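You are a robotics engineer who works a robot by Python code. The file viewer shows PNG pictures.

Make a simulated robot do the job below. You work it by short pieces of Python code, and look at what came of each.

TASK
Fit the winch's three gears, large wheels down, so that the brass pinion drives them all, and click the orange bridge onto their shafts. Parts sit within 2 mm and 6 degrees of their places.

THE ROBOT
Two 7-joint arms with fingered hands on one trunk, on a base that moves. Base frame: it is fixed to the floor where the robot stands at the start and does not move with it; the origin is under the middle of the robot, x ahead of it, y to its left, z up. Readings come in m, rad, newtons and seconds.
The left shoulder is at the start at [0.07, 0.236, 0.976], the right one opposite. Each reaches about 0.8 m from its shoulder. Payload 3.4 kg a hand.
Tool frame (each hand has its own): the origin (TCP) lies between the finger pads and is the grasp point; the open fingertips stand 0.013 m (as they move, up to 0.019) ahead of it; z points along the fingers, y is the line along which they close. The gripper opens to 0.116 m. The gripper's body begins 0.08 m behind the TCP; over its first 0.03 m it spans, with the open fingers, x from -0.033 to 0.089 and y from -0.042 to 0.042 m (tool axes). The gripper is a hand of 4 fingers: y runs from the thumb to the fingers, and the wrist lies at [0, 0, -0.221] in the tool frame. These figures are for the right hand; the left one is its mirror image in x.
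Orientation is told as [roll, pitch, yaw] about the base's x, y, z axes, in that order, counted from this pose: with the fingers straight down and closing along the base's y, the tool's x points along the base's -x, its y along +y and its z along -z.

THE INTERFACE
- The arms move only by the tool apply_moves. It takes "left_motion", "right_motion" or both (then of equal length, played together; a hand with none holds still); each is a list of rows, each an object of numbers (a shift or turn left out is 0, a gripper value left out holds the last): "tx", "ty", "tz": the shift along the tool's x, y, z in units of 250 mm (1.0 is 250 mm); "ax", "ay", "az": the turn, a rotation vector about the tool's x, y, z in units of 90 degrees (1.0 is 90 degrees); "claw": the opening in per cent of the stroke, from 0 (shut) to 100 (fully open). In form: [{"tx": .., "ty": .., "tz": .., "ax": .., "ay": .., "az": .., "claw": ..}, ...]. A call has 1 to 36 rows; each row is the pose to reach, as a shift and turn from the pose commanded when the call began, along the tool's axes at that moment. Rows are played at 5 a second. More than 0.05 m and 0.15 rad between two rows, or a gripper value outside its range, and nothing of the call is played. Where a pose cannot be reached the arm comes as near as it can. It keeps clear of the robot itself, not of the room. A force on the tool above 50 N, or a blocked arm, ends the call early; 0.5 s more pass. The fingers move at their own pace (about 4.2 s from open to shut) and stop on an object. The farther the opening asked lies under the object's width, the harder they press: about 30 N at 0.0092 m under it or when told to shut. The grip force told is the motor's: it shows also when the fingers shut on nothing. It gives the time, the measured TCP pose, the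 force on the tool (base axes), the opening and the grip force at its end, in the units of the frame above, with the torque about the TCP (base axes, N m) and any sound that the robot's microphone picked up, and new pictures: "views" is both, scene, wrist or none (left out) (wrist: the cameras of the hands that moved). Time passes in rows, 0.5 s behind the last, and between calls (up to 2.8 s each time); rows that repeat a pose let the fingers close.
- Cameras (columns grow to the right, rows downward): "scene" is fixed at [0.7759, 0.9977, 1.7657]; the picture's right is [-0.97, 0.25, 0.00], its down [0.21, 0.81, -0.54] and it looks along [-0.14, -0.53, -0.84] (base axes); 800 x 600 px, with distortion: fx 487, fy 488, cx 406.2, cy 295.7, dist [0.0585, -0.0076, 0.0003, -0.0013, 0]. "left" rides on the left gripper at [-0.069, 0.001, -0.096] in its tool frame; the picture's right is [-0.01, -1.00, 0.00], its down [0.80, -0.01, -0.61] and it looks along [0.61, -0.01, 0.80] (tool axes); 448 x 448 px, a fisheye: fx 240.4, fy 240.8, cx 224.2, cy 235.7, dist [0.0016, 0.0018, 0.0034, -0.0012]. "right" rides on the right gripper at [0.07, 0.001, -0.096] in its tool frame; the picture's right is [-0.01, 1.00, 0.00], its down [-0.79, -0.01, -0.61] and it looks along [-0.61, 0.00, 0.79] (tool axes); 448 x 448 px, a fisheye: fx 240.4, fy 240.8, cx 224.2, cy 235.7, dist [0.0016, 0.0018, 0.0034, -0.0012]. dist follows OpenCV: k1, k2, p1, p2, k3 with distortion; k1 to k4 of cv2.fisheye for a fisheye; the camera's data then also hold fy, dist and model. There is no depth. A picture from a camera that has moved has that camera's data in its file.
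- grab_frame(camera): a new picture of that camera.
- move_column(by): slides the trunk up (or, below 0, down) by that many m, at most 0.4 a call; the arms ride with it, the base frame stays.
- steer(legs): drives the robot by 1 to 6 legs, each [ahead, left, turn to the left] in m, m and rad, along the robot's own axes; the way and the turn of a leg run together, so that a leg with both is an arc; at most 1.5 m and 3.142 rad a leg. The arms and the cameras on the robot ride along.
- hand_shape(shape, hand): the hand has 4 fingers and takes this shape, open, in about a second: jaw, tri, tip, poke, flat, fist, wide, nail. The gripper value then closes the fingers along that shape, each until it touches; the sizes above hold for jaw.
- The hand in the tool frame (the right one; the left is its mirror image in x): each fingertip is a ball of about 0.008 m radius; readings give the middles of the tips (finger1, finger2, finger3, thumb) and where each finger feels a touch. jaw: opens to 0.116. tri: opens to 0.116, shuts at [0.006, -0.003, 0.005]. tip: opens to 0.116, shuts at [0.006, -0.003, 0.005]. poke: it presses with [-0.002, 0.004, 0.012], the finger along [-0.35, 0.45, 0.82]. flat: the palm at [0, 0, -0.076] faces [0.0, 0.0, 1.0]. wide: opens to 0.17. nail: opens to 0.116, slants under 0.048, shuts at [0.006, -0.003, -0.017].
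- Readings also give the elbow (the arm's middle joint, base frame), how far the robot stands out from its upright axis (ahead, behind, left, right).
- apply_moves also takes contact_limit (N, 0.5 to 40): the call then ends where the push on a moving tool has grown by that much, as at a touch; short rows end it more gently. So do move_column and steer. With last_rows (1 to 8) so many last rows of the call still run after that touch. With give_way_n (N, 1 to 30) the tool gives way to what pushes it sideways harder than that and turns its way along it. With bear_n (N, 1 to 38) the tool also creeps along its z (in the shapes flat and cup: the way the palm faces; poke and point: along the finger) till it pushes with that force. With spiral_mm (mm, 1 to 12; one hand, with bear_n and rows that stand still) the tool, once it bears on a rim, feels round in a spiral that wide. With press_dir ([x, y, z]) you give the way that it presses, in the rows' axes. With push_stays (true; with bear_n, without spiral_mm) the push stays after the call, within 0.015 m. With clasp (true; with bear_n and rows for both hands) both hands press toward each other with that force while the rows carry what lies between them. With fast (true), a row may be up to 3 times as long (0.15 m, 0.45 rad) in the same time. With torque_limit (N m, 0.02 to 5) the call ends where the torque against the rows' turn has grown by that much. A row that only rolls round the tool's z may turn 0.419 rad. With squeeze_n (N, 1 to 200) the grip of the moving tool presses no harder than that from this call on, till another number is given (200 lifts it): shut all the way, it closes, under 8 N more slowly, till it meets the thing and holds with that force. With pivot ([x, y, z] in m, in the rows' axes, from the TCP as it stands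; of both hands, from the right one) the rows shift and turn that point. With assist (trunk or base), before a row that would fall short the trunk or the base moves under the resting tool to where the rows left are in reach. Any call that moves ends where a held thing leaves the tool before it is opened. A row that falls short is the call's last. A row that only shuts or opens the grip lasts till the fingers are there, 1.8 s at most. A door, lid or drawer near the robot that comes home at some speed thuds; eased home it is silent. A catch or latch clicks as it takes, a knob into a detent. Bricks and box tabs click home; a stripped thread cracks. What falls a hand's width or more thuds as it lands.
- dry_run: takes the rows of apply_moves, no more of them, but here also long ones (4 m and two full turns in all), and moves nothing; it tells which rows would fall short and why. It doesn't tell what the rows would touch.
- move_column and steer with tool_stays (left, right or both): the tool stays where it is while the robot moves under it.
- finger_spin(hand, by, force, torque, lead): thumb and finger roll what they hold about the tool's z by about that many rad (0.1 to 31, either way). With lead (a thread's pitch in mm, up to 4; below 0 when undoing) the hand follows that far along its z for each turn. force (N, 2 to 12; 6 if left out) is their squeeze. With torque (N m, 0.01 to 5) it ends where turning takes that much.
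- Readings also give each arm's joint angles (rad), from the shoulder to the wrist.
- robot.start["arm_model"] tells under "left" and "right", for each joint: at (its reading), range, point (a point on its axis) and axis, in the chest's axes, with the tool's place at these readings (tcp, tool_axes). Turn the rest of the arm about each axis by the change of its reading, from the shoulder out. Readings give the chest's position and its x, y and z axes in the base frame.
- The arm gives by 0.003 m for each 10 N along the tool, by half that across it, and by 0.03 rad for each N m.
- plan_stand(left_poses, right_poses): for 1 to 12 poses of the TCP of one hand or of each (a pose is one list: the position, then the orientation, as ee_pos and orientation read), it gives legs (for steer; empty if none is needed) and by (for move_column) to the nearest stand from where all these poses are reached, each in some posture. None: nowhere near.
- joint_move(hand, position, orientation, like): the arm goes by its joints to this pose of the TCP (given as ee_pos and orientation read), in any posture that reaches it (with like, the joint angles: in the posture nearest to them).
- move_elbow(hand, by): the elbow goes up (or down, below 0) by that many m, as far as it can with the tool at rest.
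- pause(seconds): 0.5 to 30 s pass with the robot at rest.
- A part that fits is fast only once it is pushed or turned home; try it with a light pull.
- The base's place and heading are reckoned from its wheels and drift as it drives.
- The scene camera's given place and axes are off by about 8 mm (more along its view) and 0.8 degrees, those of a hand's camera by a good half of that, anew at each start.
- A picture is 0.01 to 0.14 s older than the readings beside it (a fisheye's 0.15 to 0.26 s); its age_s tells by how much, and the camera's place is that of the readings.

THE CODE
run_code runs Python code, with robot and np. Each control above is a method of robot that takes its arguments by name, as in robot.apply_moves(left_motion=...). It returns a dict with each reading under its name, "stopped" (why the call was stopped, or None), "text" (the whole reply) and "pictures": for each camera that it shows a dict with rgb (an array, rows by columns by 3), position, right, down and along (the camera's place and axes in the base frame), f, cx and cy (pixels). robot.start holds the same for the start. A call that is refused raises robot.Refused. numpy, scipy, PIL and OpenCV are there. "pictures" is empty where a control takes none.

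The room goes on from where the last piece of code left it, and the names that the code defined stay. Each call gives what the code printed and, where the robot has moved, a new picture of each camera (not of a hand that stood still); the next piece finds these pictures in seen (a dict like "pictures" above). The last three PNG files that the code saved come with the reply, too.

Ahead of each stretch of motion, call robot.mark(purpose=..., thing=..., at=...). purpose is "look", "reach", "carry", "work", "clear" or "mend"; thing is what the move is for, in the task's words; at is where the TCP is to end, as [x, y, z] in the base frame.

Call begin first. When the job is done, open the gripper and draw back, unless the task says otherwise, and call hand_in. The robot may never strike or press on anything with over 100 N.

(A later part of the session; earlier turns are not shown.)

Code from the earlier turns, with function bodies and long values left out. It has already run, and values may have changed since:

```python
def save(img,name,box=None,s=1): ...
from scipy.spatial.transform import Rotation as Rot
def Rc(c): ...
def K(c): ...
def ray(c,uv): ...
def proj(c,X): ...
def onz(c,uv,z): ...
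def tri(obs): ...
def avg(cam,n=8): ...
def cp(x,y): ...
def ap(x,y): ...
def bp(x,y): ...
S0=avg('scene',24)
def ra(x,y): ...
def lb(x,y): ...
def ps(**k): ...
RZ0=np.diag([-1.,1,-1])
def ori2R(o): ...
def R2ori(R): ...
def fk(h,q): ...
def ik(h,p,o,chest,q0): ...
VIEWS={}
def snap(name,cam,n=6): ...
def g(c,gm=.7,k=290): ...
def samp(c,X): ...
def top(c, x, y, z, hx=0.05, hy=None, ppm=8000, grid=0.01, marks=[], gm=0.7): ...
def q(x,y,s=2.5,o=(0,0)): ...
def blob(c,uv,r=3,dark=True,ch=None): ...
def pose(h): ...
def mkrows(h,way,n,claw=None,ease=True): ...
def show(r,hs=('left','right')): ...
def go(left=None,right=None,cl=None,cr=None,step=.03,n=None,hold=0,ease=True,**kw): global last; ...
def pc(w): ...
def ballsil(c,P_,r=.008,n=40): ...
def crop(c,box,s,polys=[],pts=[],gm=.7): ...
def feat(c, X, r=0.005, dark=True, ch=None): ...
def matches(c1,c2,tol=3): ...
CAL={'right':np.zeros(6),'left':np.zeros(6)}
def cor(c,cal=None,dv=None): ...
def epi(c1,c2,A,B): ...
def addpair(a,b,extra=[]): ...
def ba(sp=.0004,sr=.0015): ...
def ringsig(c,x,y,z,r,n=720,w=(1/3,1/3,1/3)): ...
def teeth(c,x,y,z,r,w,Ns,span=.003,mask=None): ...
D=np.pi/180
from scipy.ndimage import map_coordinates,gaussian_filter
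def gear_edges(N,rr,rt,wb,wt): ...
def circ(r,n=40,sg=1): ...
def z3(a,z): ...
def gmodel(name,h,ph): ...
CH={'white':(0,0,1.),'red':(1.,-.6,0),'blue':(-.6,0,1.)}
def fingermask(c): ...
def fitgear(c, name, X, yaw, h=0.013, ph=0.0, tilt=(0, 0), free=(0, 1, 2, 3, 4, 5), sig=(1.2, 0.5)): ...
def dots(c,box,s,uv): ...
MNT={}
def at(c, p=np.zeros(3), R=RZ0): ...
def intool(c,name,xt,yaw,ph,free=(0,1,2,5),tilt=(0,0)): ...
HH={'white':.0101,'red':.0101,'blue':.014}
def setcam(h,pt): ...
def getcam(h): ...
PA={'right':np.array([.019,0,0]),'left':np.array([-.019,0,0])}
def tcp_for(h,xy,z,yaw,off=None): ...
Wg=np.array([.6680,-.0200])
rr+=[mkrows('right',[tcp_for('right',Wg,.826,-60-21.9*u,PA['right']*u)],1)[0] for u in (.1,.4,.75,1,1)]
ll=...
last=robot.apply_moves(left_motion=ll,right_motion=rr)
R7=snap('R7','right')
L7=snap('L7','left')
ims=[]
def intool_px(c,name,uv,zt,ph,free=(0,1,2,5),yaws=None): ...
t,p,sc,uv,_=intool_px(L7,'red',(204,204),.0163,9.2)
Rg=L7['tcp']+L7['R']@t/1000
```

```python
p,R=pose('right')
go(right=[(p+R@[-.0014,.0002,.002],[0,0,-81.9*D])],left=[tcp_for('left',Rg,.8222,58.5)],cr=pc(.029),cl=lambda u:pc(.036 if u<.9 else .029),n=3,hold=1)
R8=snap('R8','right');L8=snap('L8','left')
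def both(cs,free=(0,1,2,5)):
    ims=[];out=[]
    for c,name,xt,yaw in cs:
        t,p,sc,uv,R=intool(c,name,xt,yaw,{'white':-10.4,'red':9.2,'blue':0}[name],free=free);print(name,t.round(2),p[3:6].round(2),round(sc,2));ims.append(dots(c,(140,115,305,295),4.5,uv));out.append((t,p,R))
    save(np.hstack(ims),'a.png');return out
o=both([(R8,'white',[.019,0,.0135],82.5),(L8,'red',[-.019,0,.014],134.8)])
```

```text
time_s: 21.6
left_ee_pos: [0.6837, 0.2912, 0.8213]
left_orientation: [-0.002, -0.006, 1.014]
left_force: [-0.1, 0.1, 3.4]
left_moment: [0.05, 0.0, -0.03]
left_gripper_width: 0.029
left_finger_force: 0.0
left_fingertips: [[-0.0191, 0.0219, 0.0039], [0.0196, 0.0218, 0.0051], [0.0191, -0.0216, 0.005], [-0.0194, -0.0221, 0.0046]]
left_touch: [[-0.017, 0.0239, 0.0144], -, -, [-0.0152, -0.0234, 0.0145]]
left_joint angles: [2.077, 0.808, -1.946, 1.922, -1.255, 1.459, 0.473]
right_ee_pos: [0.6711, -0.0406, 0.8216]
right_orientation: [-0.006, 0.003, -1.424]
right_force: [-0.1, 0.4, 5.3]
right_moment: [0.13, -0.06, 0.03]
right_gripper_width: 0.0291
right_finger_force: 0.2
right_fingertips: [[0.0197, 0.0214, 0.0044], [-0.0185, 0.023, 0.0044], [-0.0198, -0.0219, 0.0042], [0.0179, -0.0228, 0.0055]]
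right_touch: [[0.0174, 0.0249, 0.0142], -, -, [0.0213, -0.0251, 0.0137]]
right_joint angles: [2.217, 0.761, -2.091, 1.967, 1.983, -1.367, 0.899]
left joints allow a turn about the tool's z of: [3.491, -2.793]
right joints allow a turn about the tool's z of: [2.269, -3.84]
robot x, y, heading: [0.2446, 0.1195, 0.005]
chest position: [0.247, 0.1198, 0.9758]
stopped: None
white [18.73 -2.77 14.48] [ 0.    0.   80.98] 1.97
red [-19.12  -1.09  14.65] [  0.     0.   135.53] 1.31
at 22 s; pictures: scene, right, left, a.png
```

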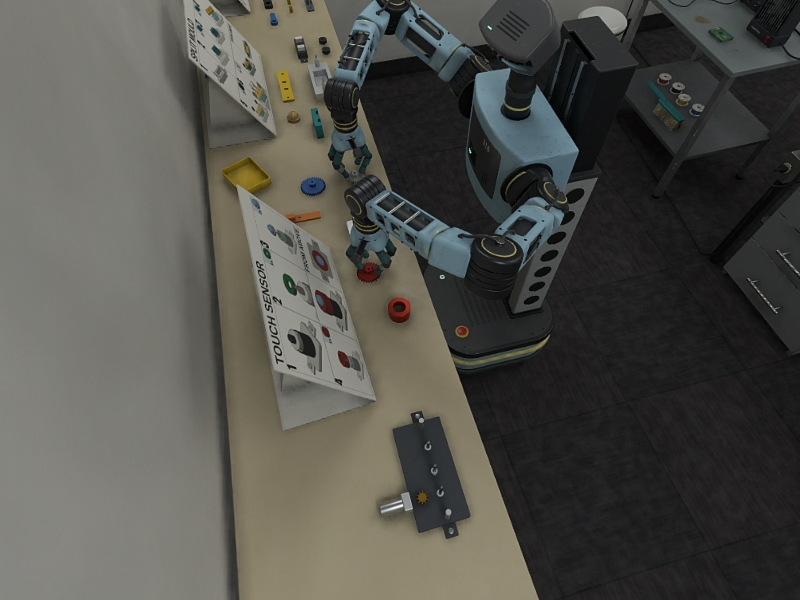

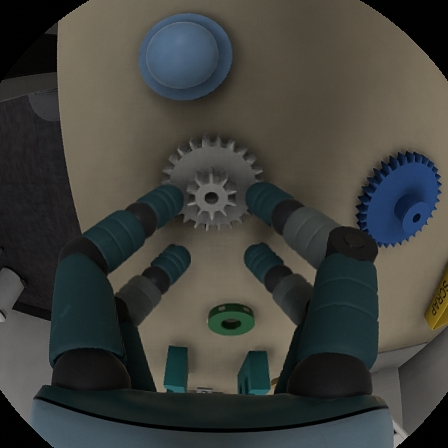

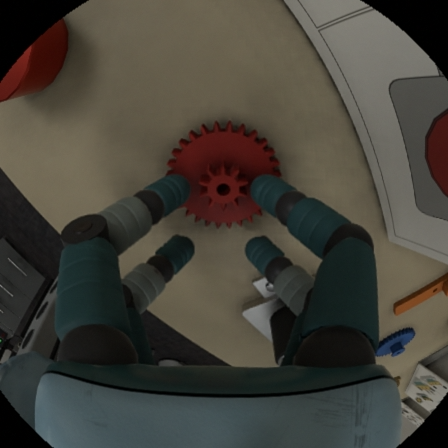

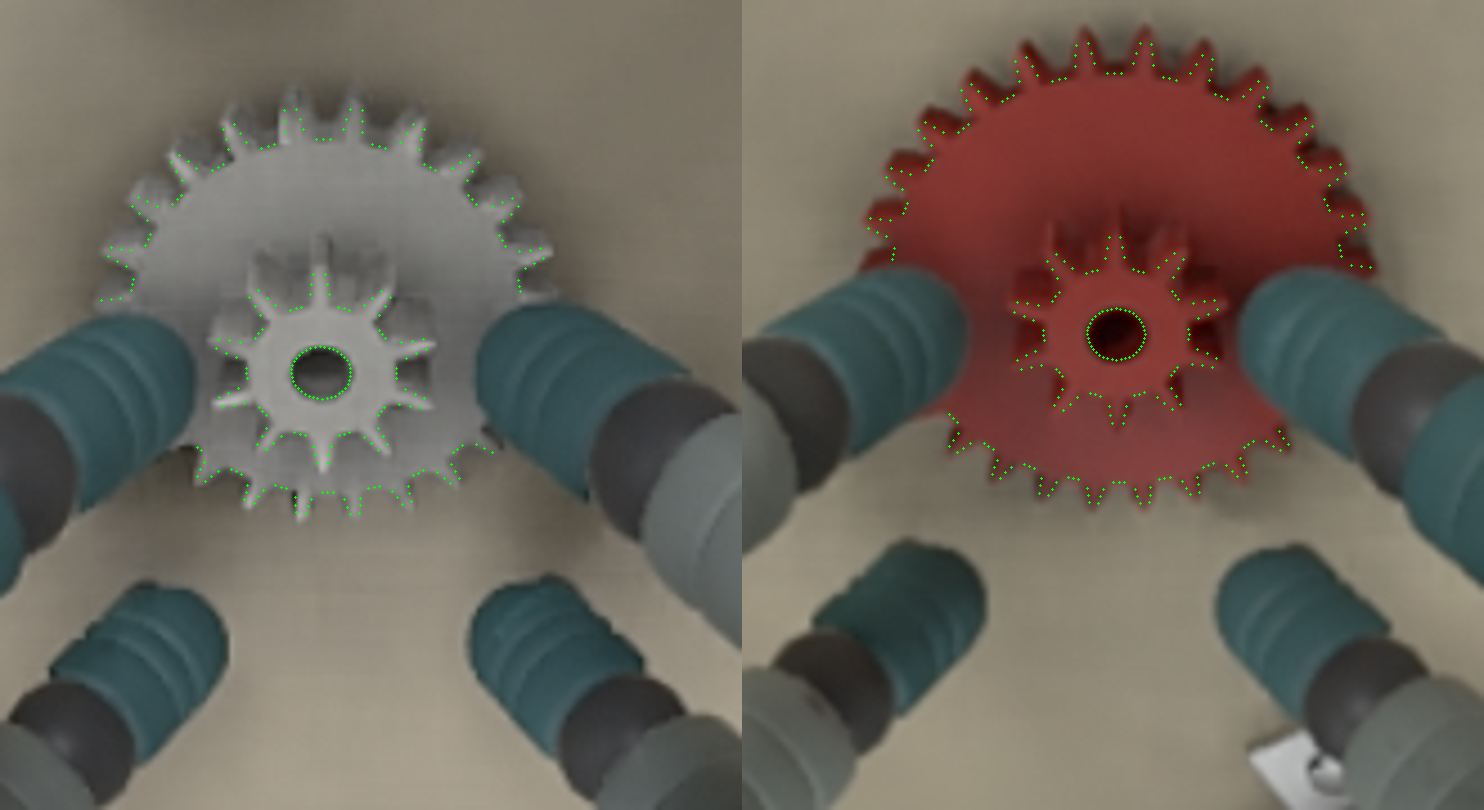

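```python
last=robot.apply_moves(left_motion=[{'claw':0,'tz':-.0005/.25}]*4,right_motion=[{'claw':0,'tz':-.001/.25,'ty':-.001/.25}]*4,squeeze_n=12);show(last)
R9=snap('R9','right');L9=snap('L9','left')
o=both([(R9,'white',[.019,0,.0145],81.5),(L9,'red',[-.019,0,.0145],135.3)],range(6))
```

```text
time_s: 23.0
left_ee_pos: [0.6836, 0.2913, 0.8213]
left_orientation: [-0.004, -0.007, 1.015]
left_force: [-1.3, 0.8, 3.9]
left_mean force: [-0.04, 0.14, 3.14]
left_moment: [0.07, 0.03, 0.01]
left_gripper_width: 0.0142
left_finger_force: 10.9
left_fingertips: [[-0.0188, 0.0187, 0.0035], [0.0192, 0.0065, 0.0053], [0.0194, -0.0063, 0.0044], [-0.0186, -0.0182, 0.0039]]
left_touch: [[-0.017, 0.0191, 0.0138], -, -, [-0.0151, -0.0187, 0.0112]]
left_joint angles: [2.079, 0.808, -1.946, 1.922, -1.255, 1.461, 0.473]
right_ee_pos: [0.6706, -0.0393, 0.8223]
right_orientation: [-0.006, 0.002, -1.424]
right_force: [-0.7, -0.5, 3.4]
right_mean force: [-0.4, -0.35, 4.16]
right_moment: [0.05, -0.01, 0.0]
right_gripper_width: 0.0122
right_finger_force: 9.4
right_fingertips: [[0.0188, 0.0177, 0.005], [-0.0195, 0.0069, 0.0048], [-0.019, -0.0075, 0.0049], [0.0192, -0.0192, 0.005]]
right_touch: [[0.0177, 0.0177, 0.0123], -, -, [0.0167, -0.0175, 0.0113]]
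right_joint angles: [2.217, 0.761, -2.091, 1.969, 1.983, -1.368, 0.899]
left joints allow a turn about the tool's z of: [3.491, -2.793]
right joints allow a turn about the tool's z of: [2.269, -3.84]
robot x, y, heading: [0.2445, 0.1195, 0.005]
chest position: [0.247, 0.1197, 0.9758]
white [19.42 -1.75 14.08] [ 0.71  0.13 80.34] 1.93
red [-19.04  -0.24  14.39] [ -0.12   0.13 135.37] 1.32
at 23 s; pictures: scene, right, left, a.png
```

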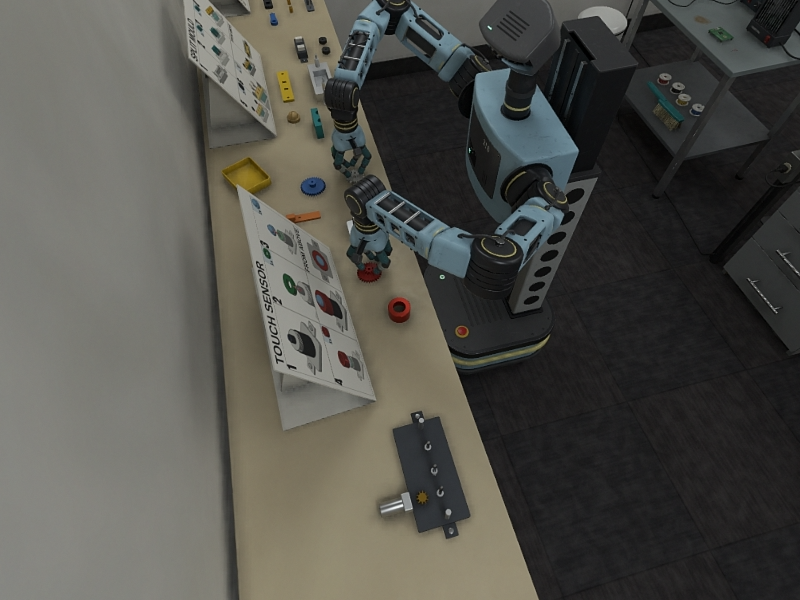

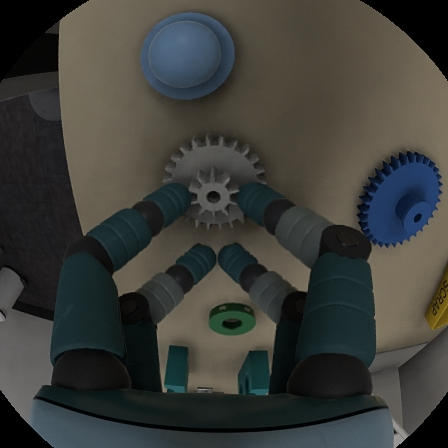

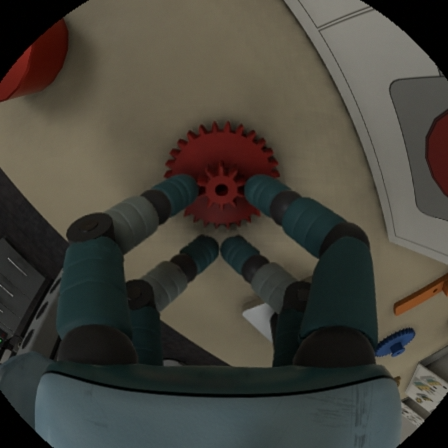

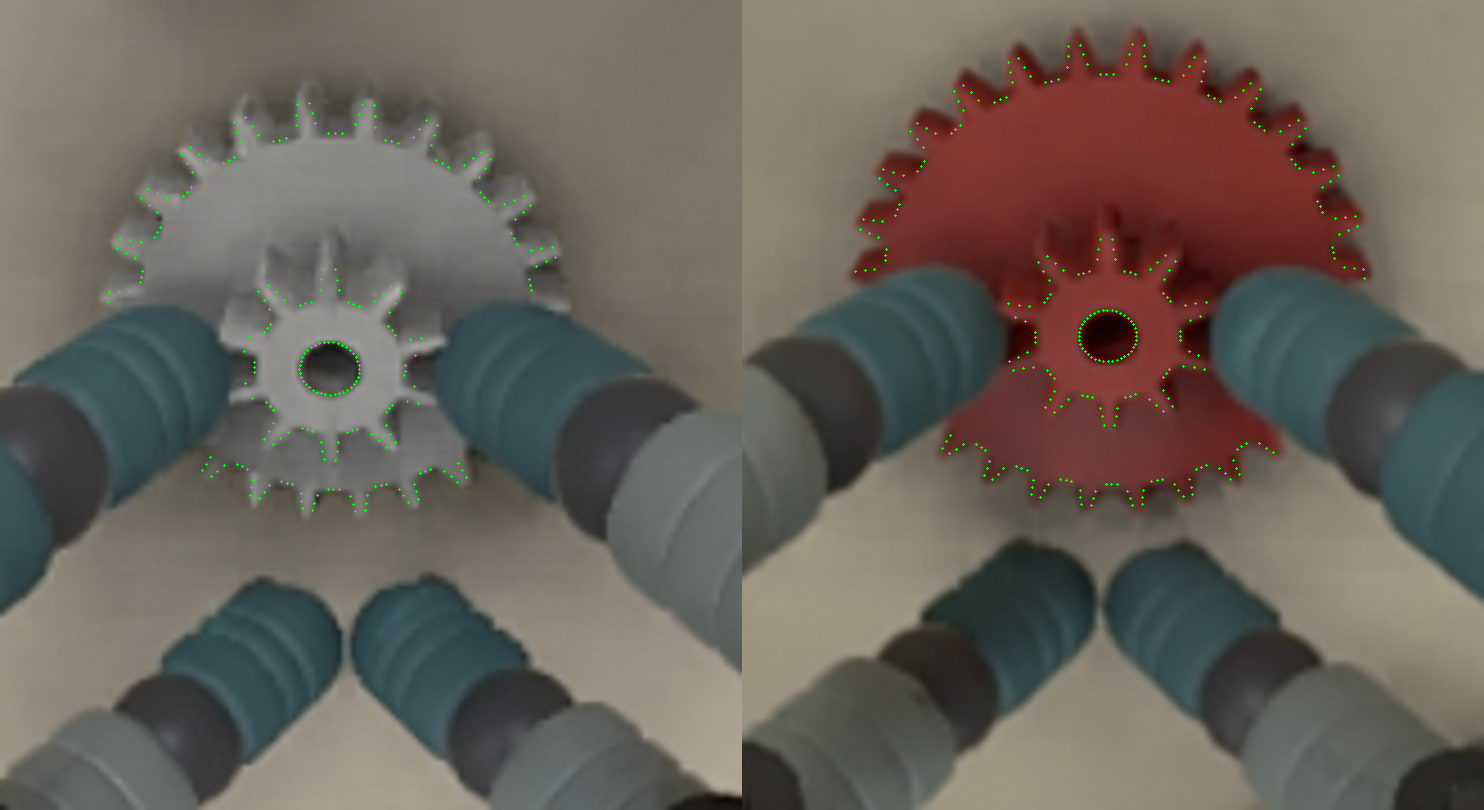

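```python
robot.mark(purpose='carry',thing='white gear (right hand) and red gear (left hand)',at=[0.655,0.82,0.83])
rows=[{'tz':-z/.25} for z in (.004,.011,.018)]
last=robot.apply_moves(left_motion=rows,right_motion=rows);show(last)
R10=snap('R10','right');L10=snap('L10','left')
o=both([(R10,'white',[.019,-.001,.0145],80.5),(L10,'red',[-.019,0,.0145],135.3)],range(6))
```

```text
time_s: 24.1
left_ee_pos: [0.6846, 0.2904, 0.8378]
left_orientation: [-0.003, -0.005, 1.013]
left_force: [-0.1, 0.5, 0.2]
left_moment: [-0.01, -0.04, 0.01]
left_gripper_width: 0.0129
left_finger_force: 12.3
left_fingertips: [[-0.0193, 0.0154, 0.0044], [0.019, 0.0055, 0.004], [0.0186, -0.0054, 0.0038], [-0.0189, -0.0173, 0.0046]]
left_touch: [[-0.018, 0.0118, 0.0046], -, -, [-0.0184, -0.0122, 0.0035]]
left_joint angles: [2.101, 0.808, -1.92, 1.909, -1.225, 1.497, 0.466]
right_ee_pos: [0.6711, -0.0409, 0.8395]
right_orientation: [-0.007, 0.0, -1.426]
right_force: [0.1, 0.4, -0.3]
right_moment: [0.0, 0.0, 0.0]
right_gripper_width: 0.0132
right_finger_force: 12.4
right_fingertips: [[0.019, 0.016, 0.0037], [-0.0188, 0.0048, 0.0036], [-0.0194, -0.0058, 0.0041], [0.0196, -0.0166, 0.004]]
right_touch: [[0.018, 0.0112, 0.0053], -, -, [0.0175, -0.0117, 0.0043]]
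right_joint angles: [2.239, 0.763, -2.063, 1.951, 2.011, -1.412, 0.892]
left joints allow a turn about the tool's z of: [3.491, -2.793]
right joints allow a turn about the tool's z of: [2.269, -3.84]
robot x, y, heading: [0.2446, 0.1195, 0.005]
chest position: [0.248, 0.119, 0.9765]
white [18.31 -1.79 14.99] [-0.73  3.06 81.29] 1.46
red [-19.15   0.63  13.36] [  3.33  -0.08 133.1 ] 1.04
at 24 s; pictures: scene, right, left, a.png
```

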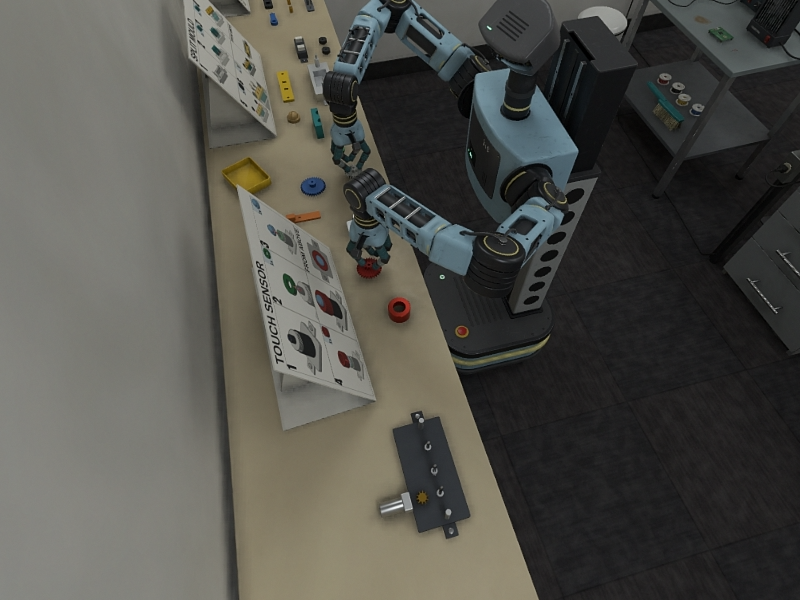

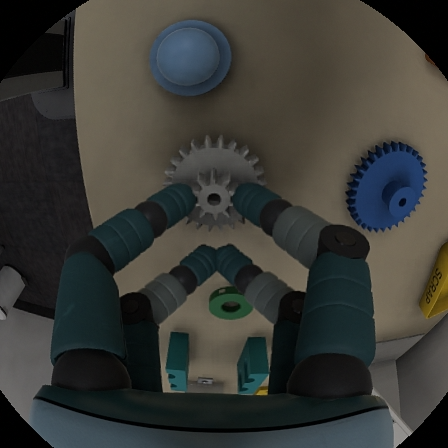

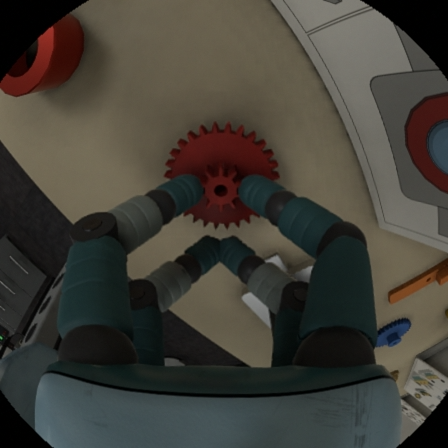

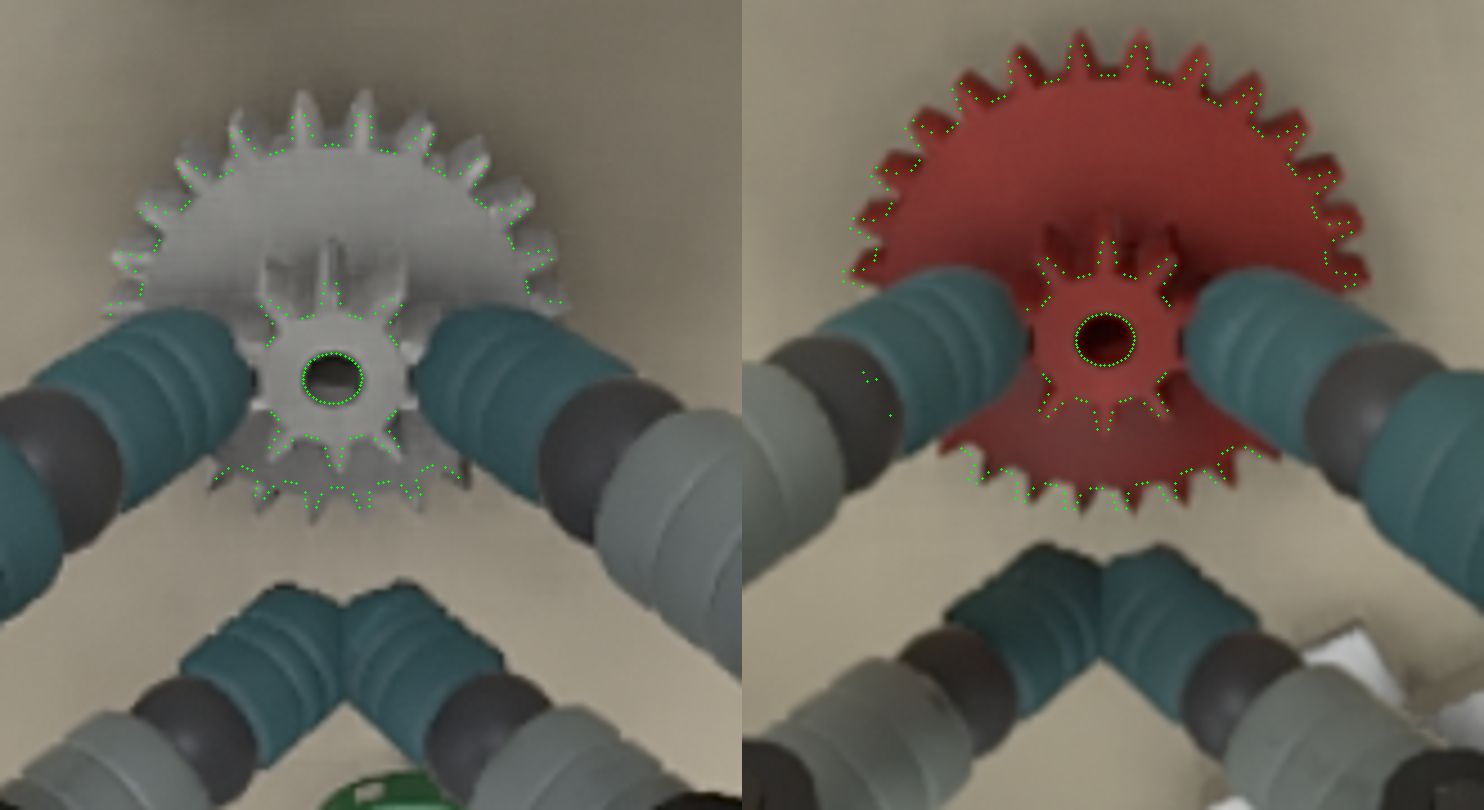

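```python
go(right=[([.668,-.039,.87],[0,0,-95*D]),([.645,-.02,.925],[0,0,-149.4*D])],left=[([.68,.296,.87],[0,0,54*D]),([.66,.33,.925],[0,0,35*D])],n=13)
last=robot.steer(legs=[[0.0035,0.70,0]]);show(last)
R11=snap('R11','right');L11=snap('L11','left')
save(g(R11),'a.png',None,2.5);save(g(L11),'b.png',None,2.5)
```

```text
time_s: 27.3
left_ee_pos: [0.66, 0.3314, 0.9274]
left_orientation: [-0.007, 0.003, 0.621]
left_force: [0.5, 0.4, -0.3]
left_moment: [0.0, 0.01, 0.0]
left_gripper_width: 0.013
left_finger_force: 11.7
left_fingertips: [[-0.0193, 0.0154, 0.0044], [0.019, 0.0055, 0.004], [0.0186, -0.0054, 0.0038], [-0.0193, -0.0158, 0.0042]]
left_touch: [[-0.0182, 0.0111, 0.0052], -, -, [-0.0176, -0.0116, 0.0039]]
left_joint angles: [2.239, 0.932, -1.806, 1.892, -1.101, 1.735, 0.002]
right_ee_pos: [0.644, -0.02, 0.9249]
right_orientation: [-0.001, -0.003, -2.608]
right_force: [0.6, -0.3, -0.8]
right_moment: [-0.06, -0.01, -0.01]
right_gripper_width: 0.0133
right_finger_force: 11.8
right_fingertips: [[0.019, 0.016, 0.0037], [-0.0188, 0.0048, 0.0036], [-0.0194, -0.0058, 0.0041], [0.0196, -0.0166, 0.004]]
right_touch: [[0.0175, 0.0113, 0.0053], -, -, [0.0175, -0.012, 0.0042]]
right_joint angles: [2.513, 0.668, -2.098, 1.906, 2.276, -1.492, 2.051]
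left joints allow a turn about the tool's z of: [2.967, -3.142]
right joints allow a turn about the tool's z of: [1.222, -5.236]
robot x, y, heading: [0.2446, 0.1195, 0.005]
chest position: [0.2485, 0.1195, 0.9765]
stopped: None
time_s: 31.2
left_ee_pos: [0.6596, 1.0207, 0.9253]
left_orientation: [-0.003, 0.003, 0.619]
left_force: [-1.1, 0.2, -1.0]
left_moment: [0.0, -0.04, 0.03]
left_gripper_width: 0.013
left_finger_force: 12.2
left_fingertips: [[-0.019, 0.0155, 0.0038], [0.019, 0.0055, 0.004], [0.0186, -0.0054, 0.0038], [-0.0196, -0.0168, 0.004]]
left_touch: [[-0.0178, 0.0115, 0.0048], -, -, [-0.0181, -0.0116, 0.004]]
left_joint angles: [2.236, 0.93, -1.805, 1.892, -1.101, 1.735, -0.005]
right_ee_pos: [0.645, 0.6697, 0.9239]
right_orientation: [0.0, -0.004, -2.603]
right_force: [0.0, 0.0, -0.5]
right_moment: [0.0, 0.03, 0.01]
right_gripper_width: 0.0132
right_finger_force: 12.0
right_fingertips: [[0.019, 0.016, 0.0037], [-0.0188, 0.0048, 0.0036], [-0.0194, -0.0058, 0.0041], [0.0196, -0.0166, 0.004]]
right_touch: [[0.0185, 0.0107, 0.0052], -, -, [0.0175, -0.0115, 0.0039]]
right_joint angles: [2.513, 0.668, -2.098, 1.906, 2.276, -1.492, 2.049]
robot x, y, heading: [0.2434, 0.8034, 0.007]
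chest position: [0.2473, 0.8072, 0.9756]
at 31 s; pictures: scene, right, left, a.png, b.png
```

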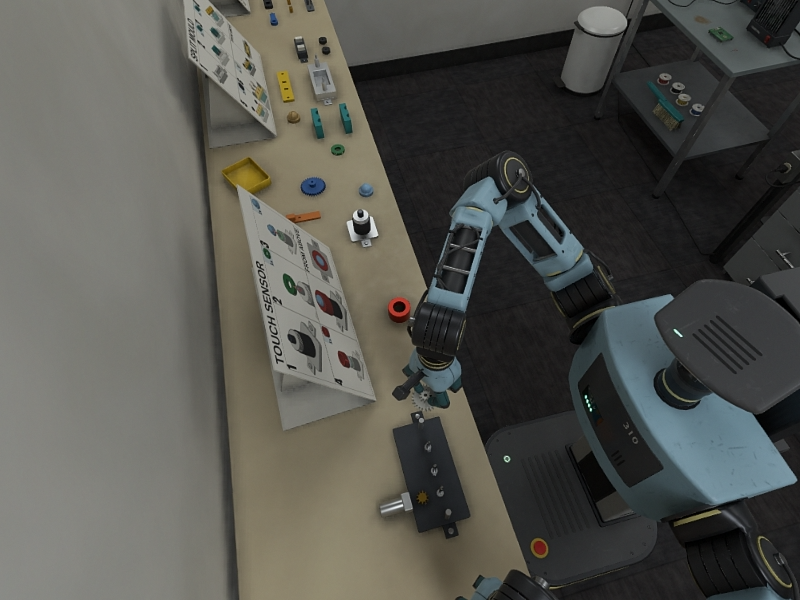

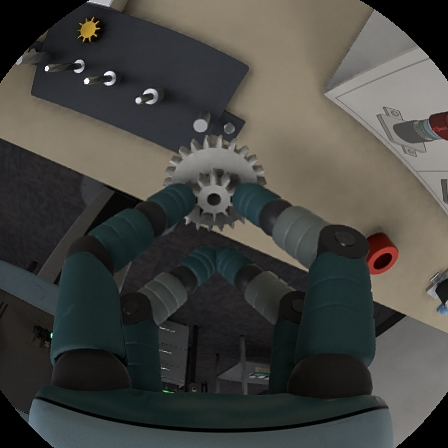

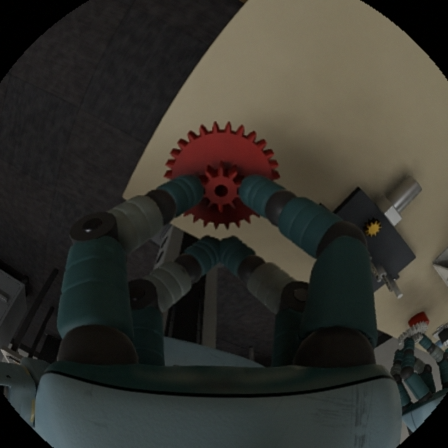

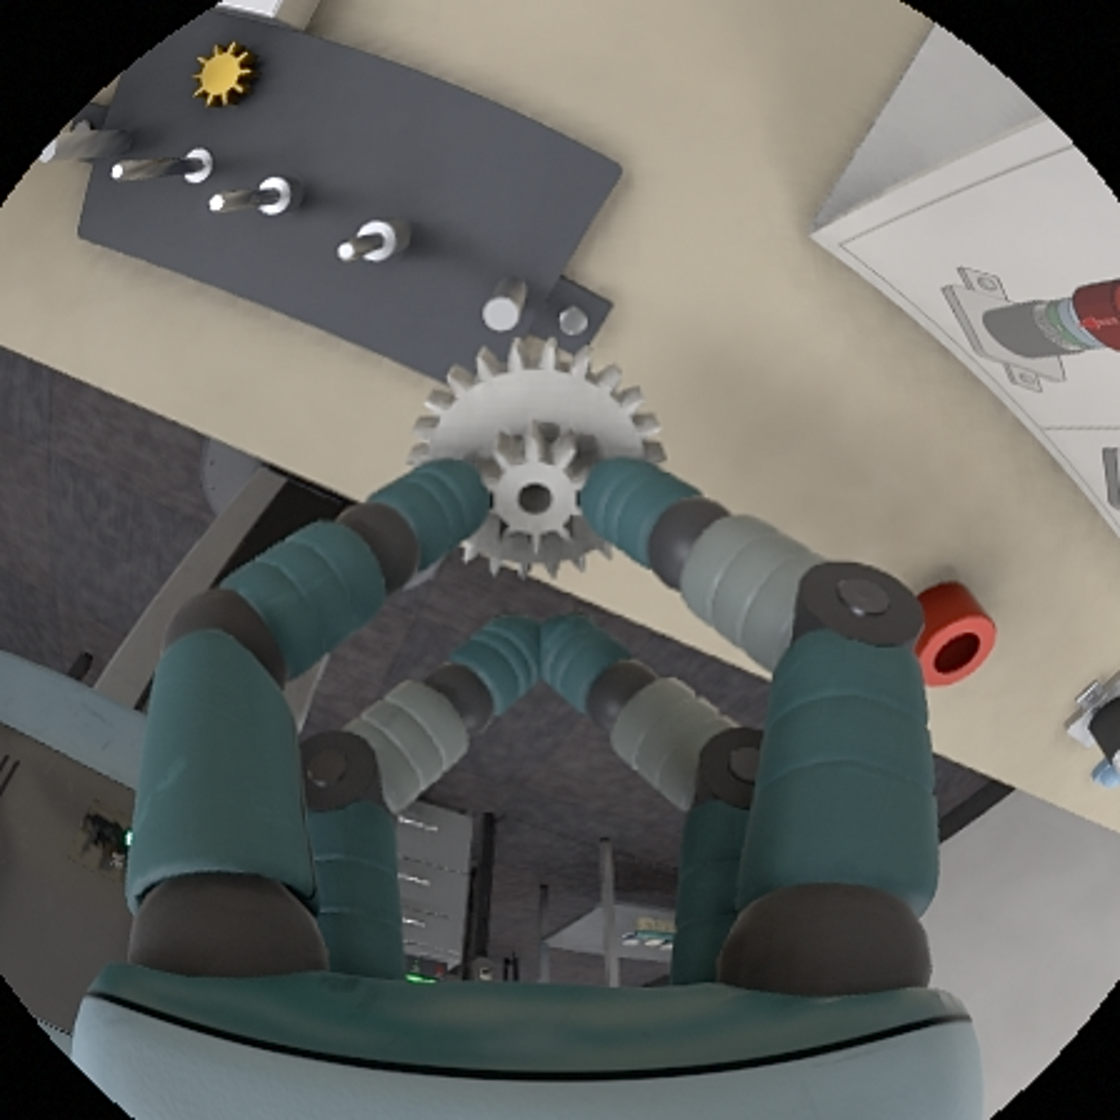

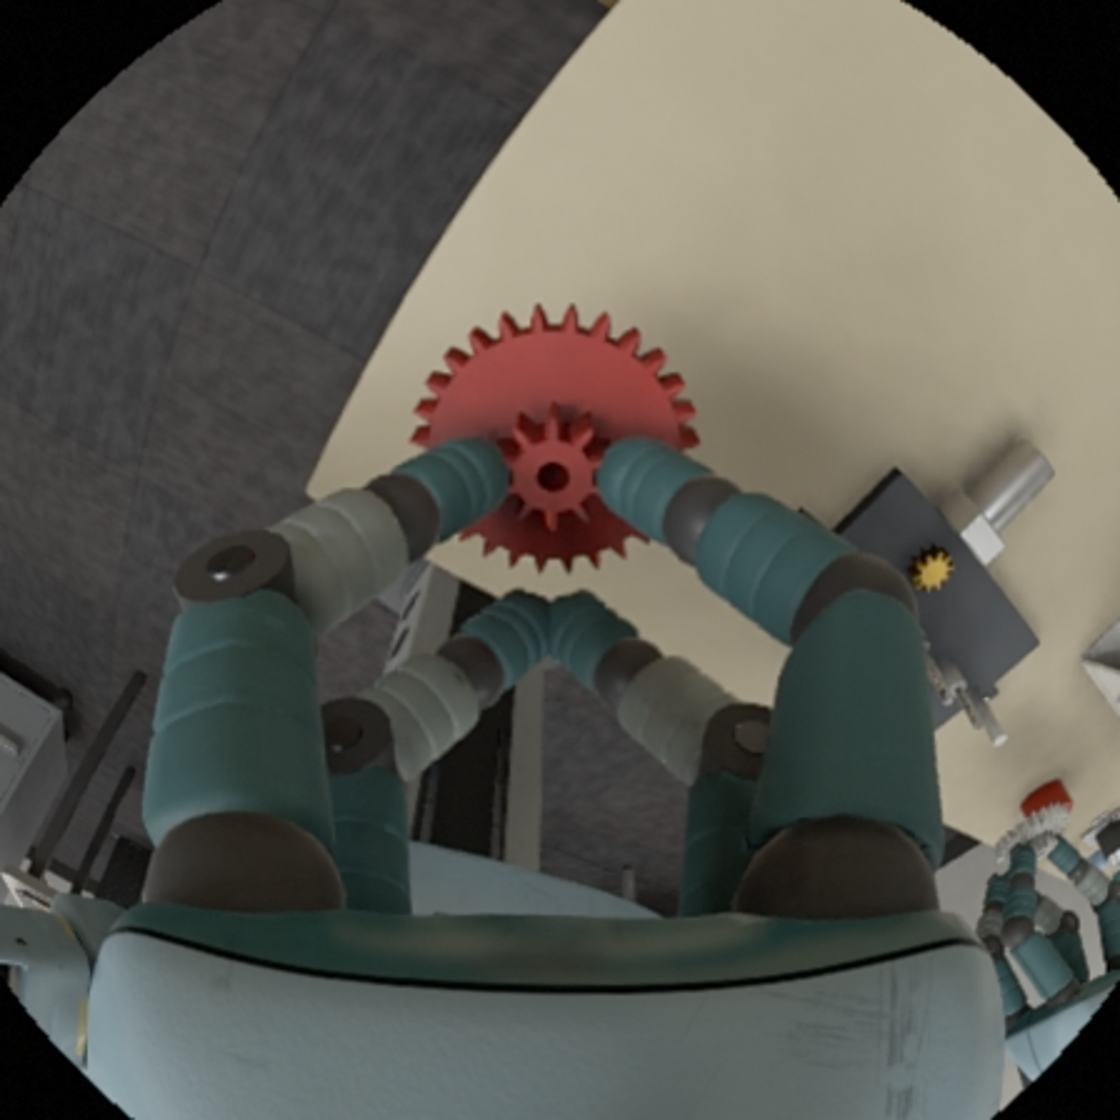

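```python
cR11=cor(R11);cL11=cor(L11)
px11={'ws':q(117,171),'rs':q(216,203),'bs':q(345,251),'p1':q(501,312),'pin':q(222,75),'wc':q(198,165),'rc':q(274,196),'bc':q(376,241),'c1':q(622,168),'c3':q(78,233)}
pxS={'ws':ap(573,698),'rs':ap(519,523),'bs':ap(468,338),'p1':ap(411,163),'pin':ap(419,779),'wc':ap(563,745),'rc':ap(514,568),'bc':ap(463,373),'c1':ap(183,235),'c3':ap(805,935)}
for k in px11: print(k,tri([(cR11,px11[k]),(S0,pxS[k])]))
print(tri([(cR11,px11['pin']),(cL11,q(934,573))]),tri([(cR11,px11['p1']),(cL11,q(1000,740))]),tri([(cR11,px11['c1']),(cL11,q(1040,644))]))
save(crop(R11,(10,0,260,150),6),'a.png')
```

```text
ws (array([0.6676, 0.8291, 0.8555]), [array([ 0.2, -0.6]), array([ 0.3, -0.1])])
rs (array([0.6685, 0.7907, 0.856 ]), [array([ 0.2, -0.9]), array([ 0.3, -0.2])])
bs (array([0.669 , 0.7484, 0.8564]), [array([ 0., -0.]), array([ 0., -0.])])
p1 (array([0.6701, 0.703 , 0.8485]), [array([-0.1,  0.4]), array([-0.1,  0.1])])
pin (array([0.7017, 0.8295, 0.8154]), [array([ 0.4, -0.7]), array([ 0.4, -0.1])])
wc (array([0.6674, 0.8294, 0.8077]), [array([ 0.1, -0.3]), array([ 0.1, -0.1])])
rc (array([0.6681, 0.7911, 0.8163]), [array([ 0.2, -0.5]), array([ 0.2, -0.1])])
bc (array([0.6691, 0.7482, 0.8278]), [array([-0.,  0.]), array([ 0., -0.])])
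c1 (array([0.7248, 0.6933, 0.8089]), [array([-0.1,  0. ]), array([-0., -0.])])
c3 (array([0.6258, 0.8805, 0.8053]), [array([ 0.1, -0.4]), array([ 0.2, -0.1])])
(array([0.7008, 0.8279, 0.818 ]), [array([-0.2,  0.3]), array([ 0.2, -0.2])]) (array([0.6697, 0.7031, 0.8508]), [array([-0.9,  1.5]), array([ 0.5, -0.6])]) (array([0.7238, 0.6933, 0.8098]), [array([-0.7,  1. ]), array([ 0.5, -0.4])])
at 31 s; pictures: a.png
```

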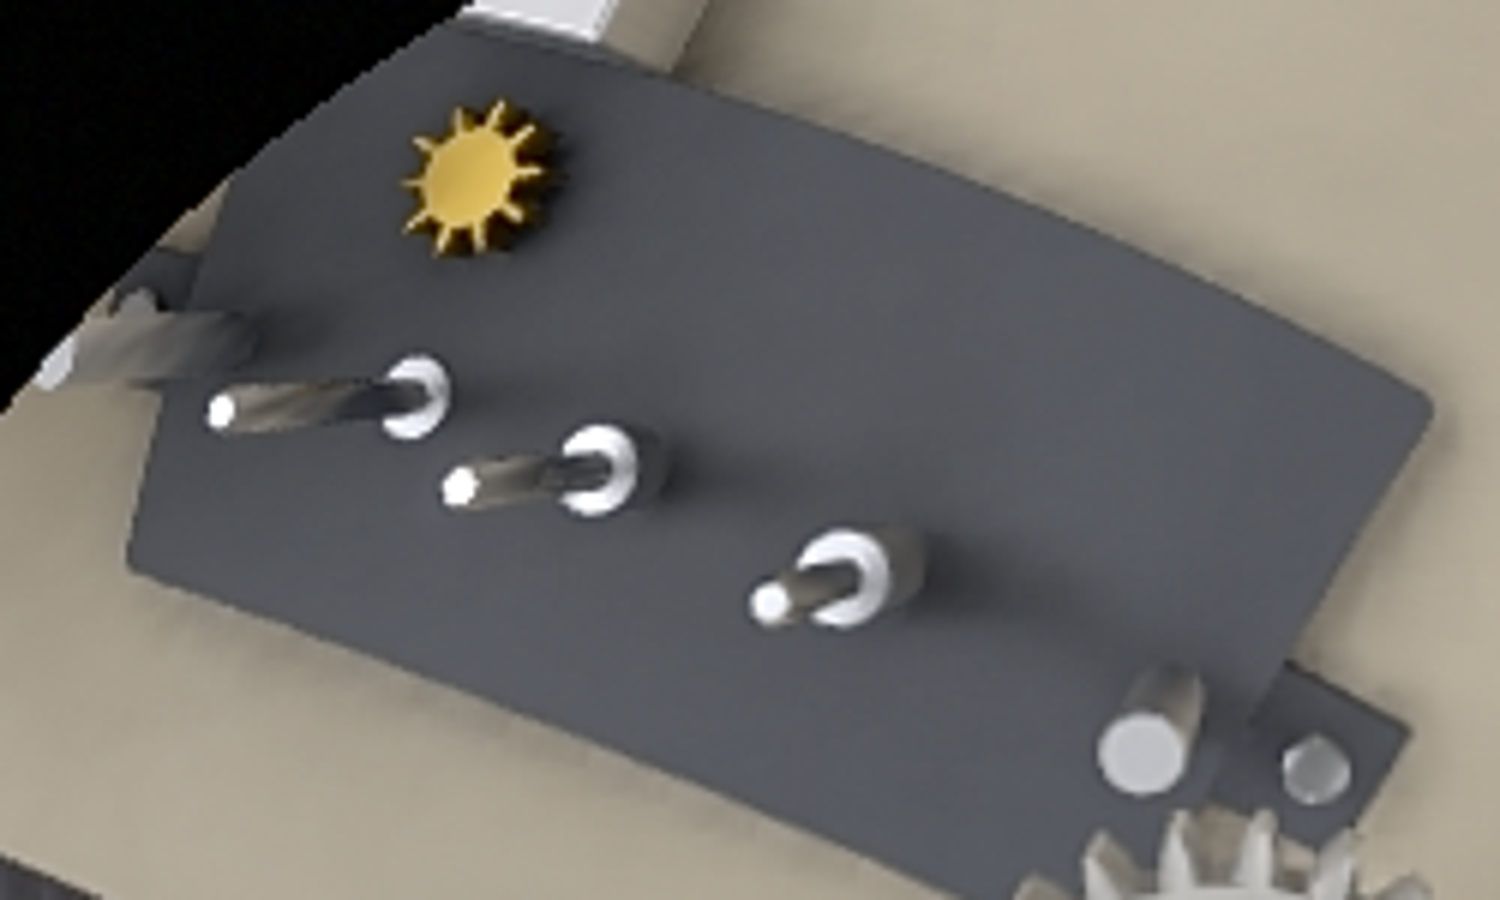

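```python
robot.mark(purpose='carry',thing='white gear',at=list(tcp_for('right',[.6676,.829],.83,-149.4)[0]))
go(right=[tcp_for('right',[.662,.792],.897,-149.4)],n=7,hold=1)
R12=snap('R12','right',8)
save(g(R12),'a.png',None,2.5)
save(crop(R12,(60,40,300,240),6),'b.png')
```

```text
time_s: 33.2
right_ee_pos: [0.6458, 0.7835, 0.8971]
right_orientation: [0.002, -0.005, -2.603]
right_force: [0.2, 0.3, 0.5]
right_moment: [0.02, -0.01, 0.0]
right_gripper_width: 0.0132
right_finger_force: 11.6
right_fingertips: [[0.019, 0.016, 0.0037], [-0.0188, 0.0048, 0.0036], [-0.0194, -0.0058, 0.0041], [0.0196, -0.0166, 0.004]]
right_touch: [[0.0177, 0.0113, 0.0044], -, -, [0.0177, -0.0125, 0.004]]
right_joint angles: [2.395, 0.314, -2.012, 1.744, 2.33, -1.367, 2.206]
right joints allow a turn about the tool's z of: [1.047, -5.411]
robot x, y, heading: [0.2434, 0.8033, 0.007]
chest position: [0.248, 0.8074, 0.9746]
stopped: None
at 33 s; pictures: scene, right, a.png, b.png
```

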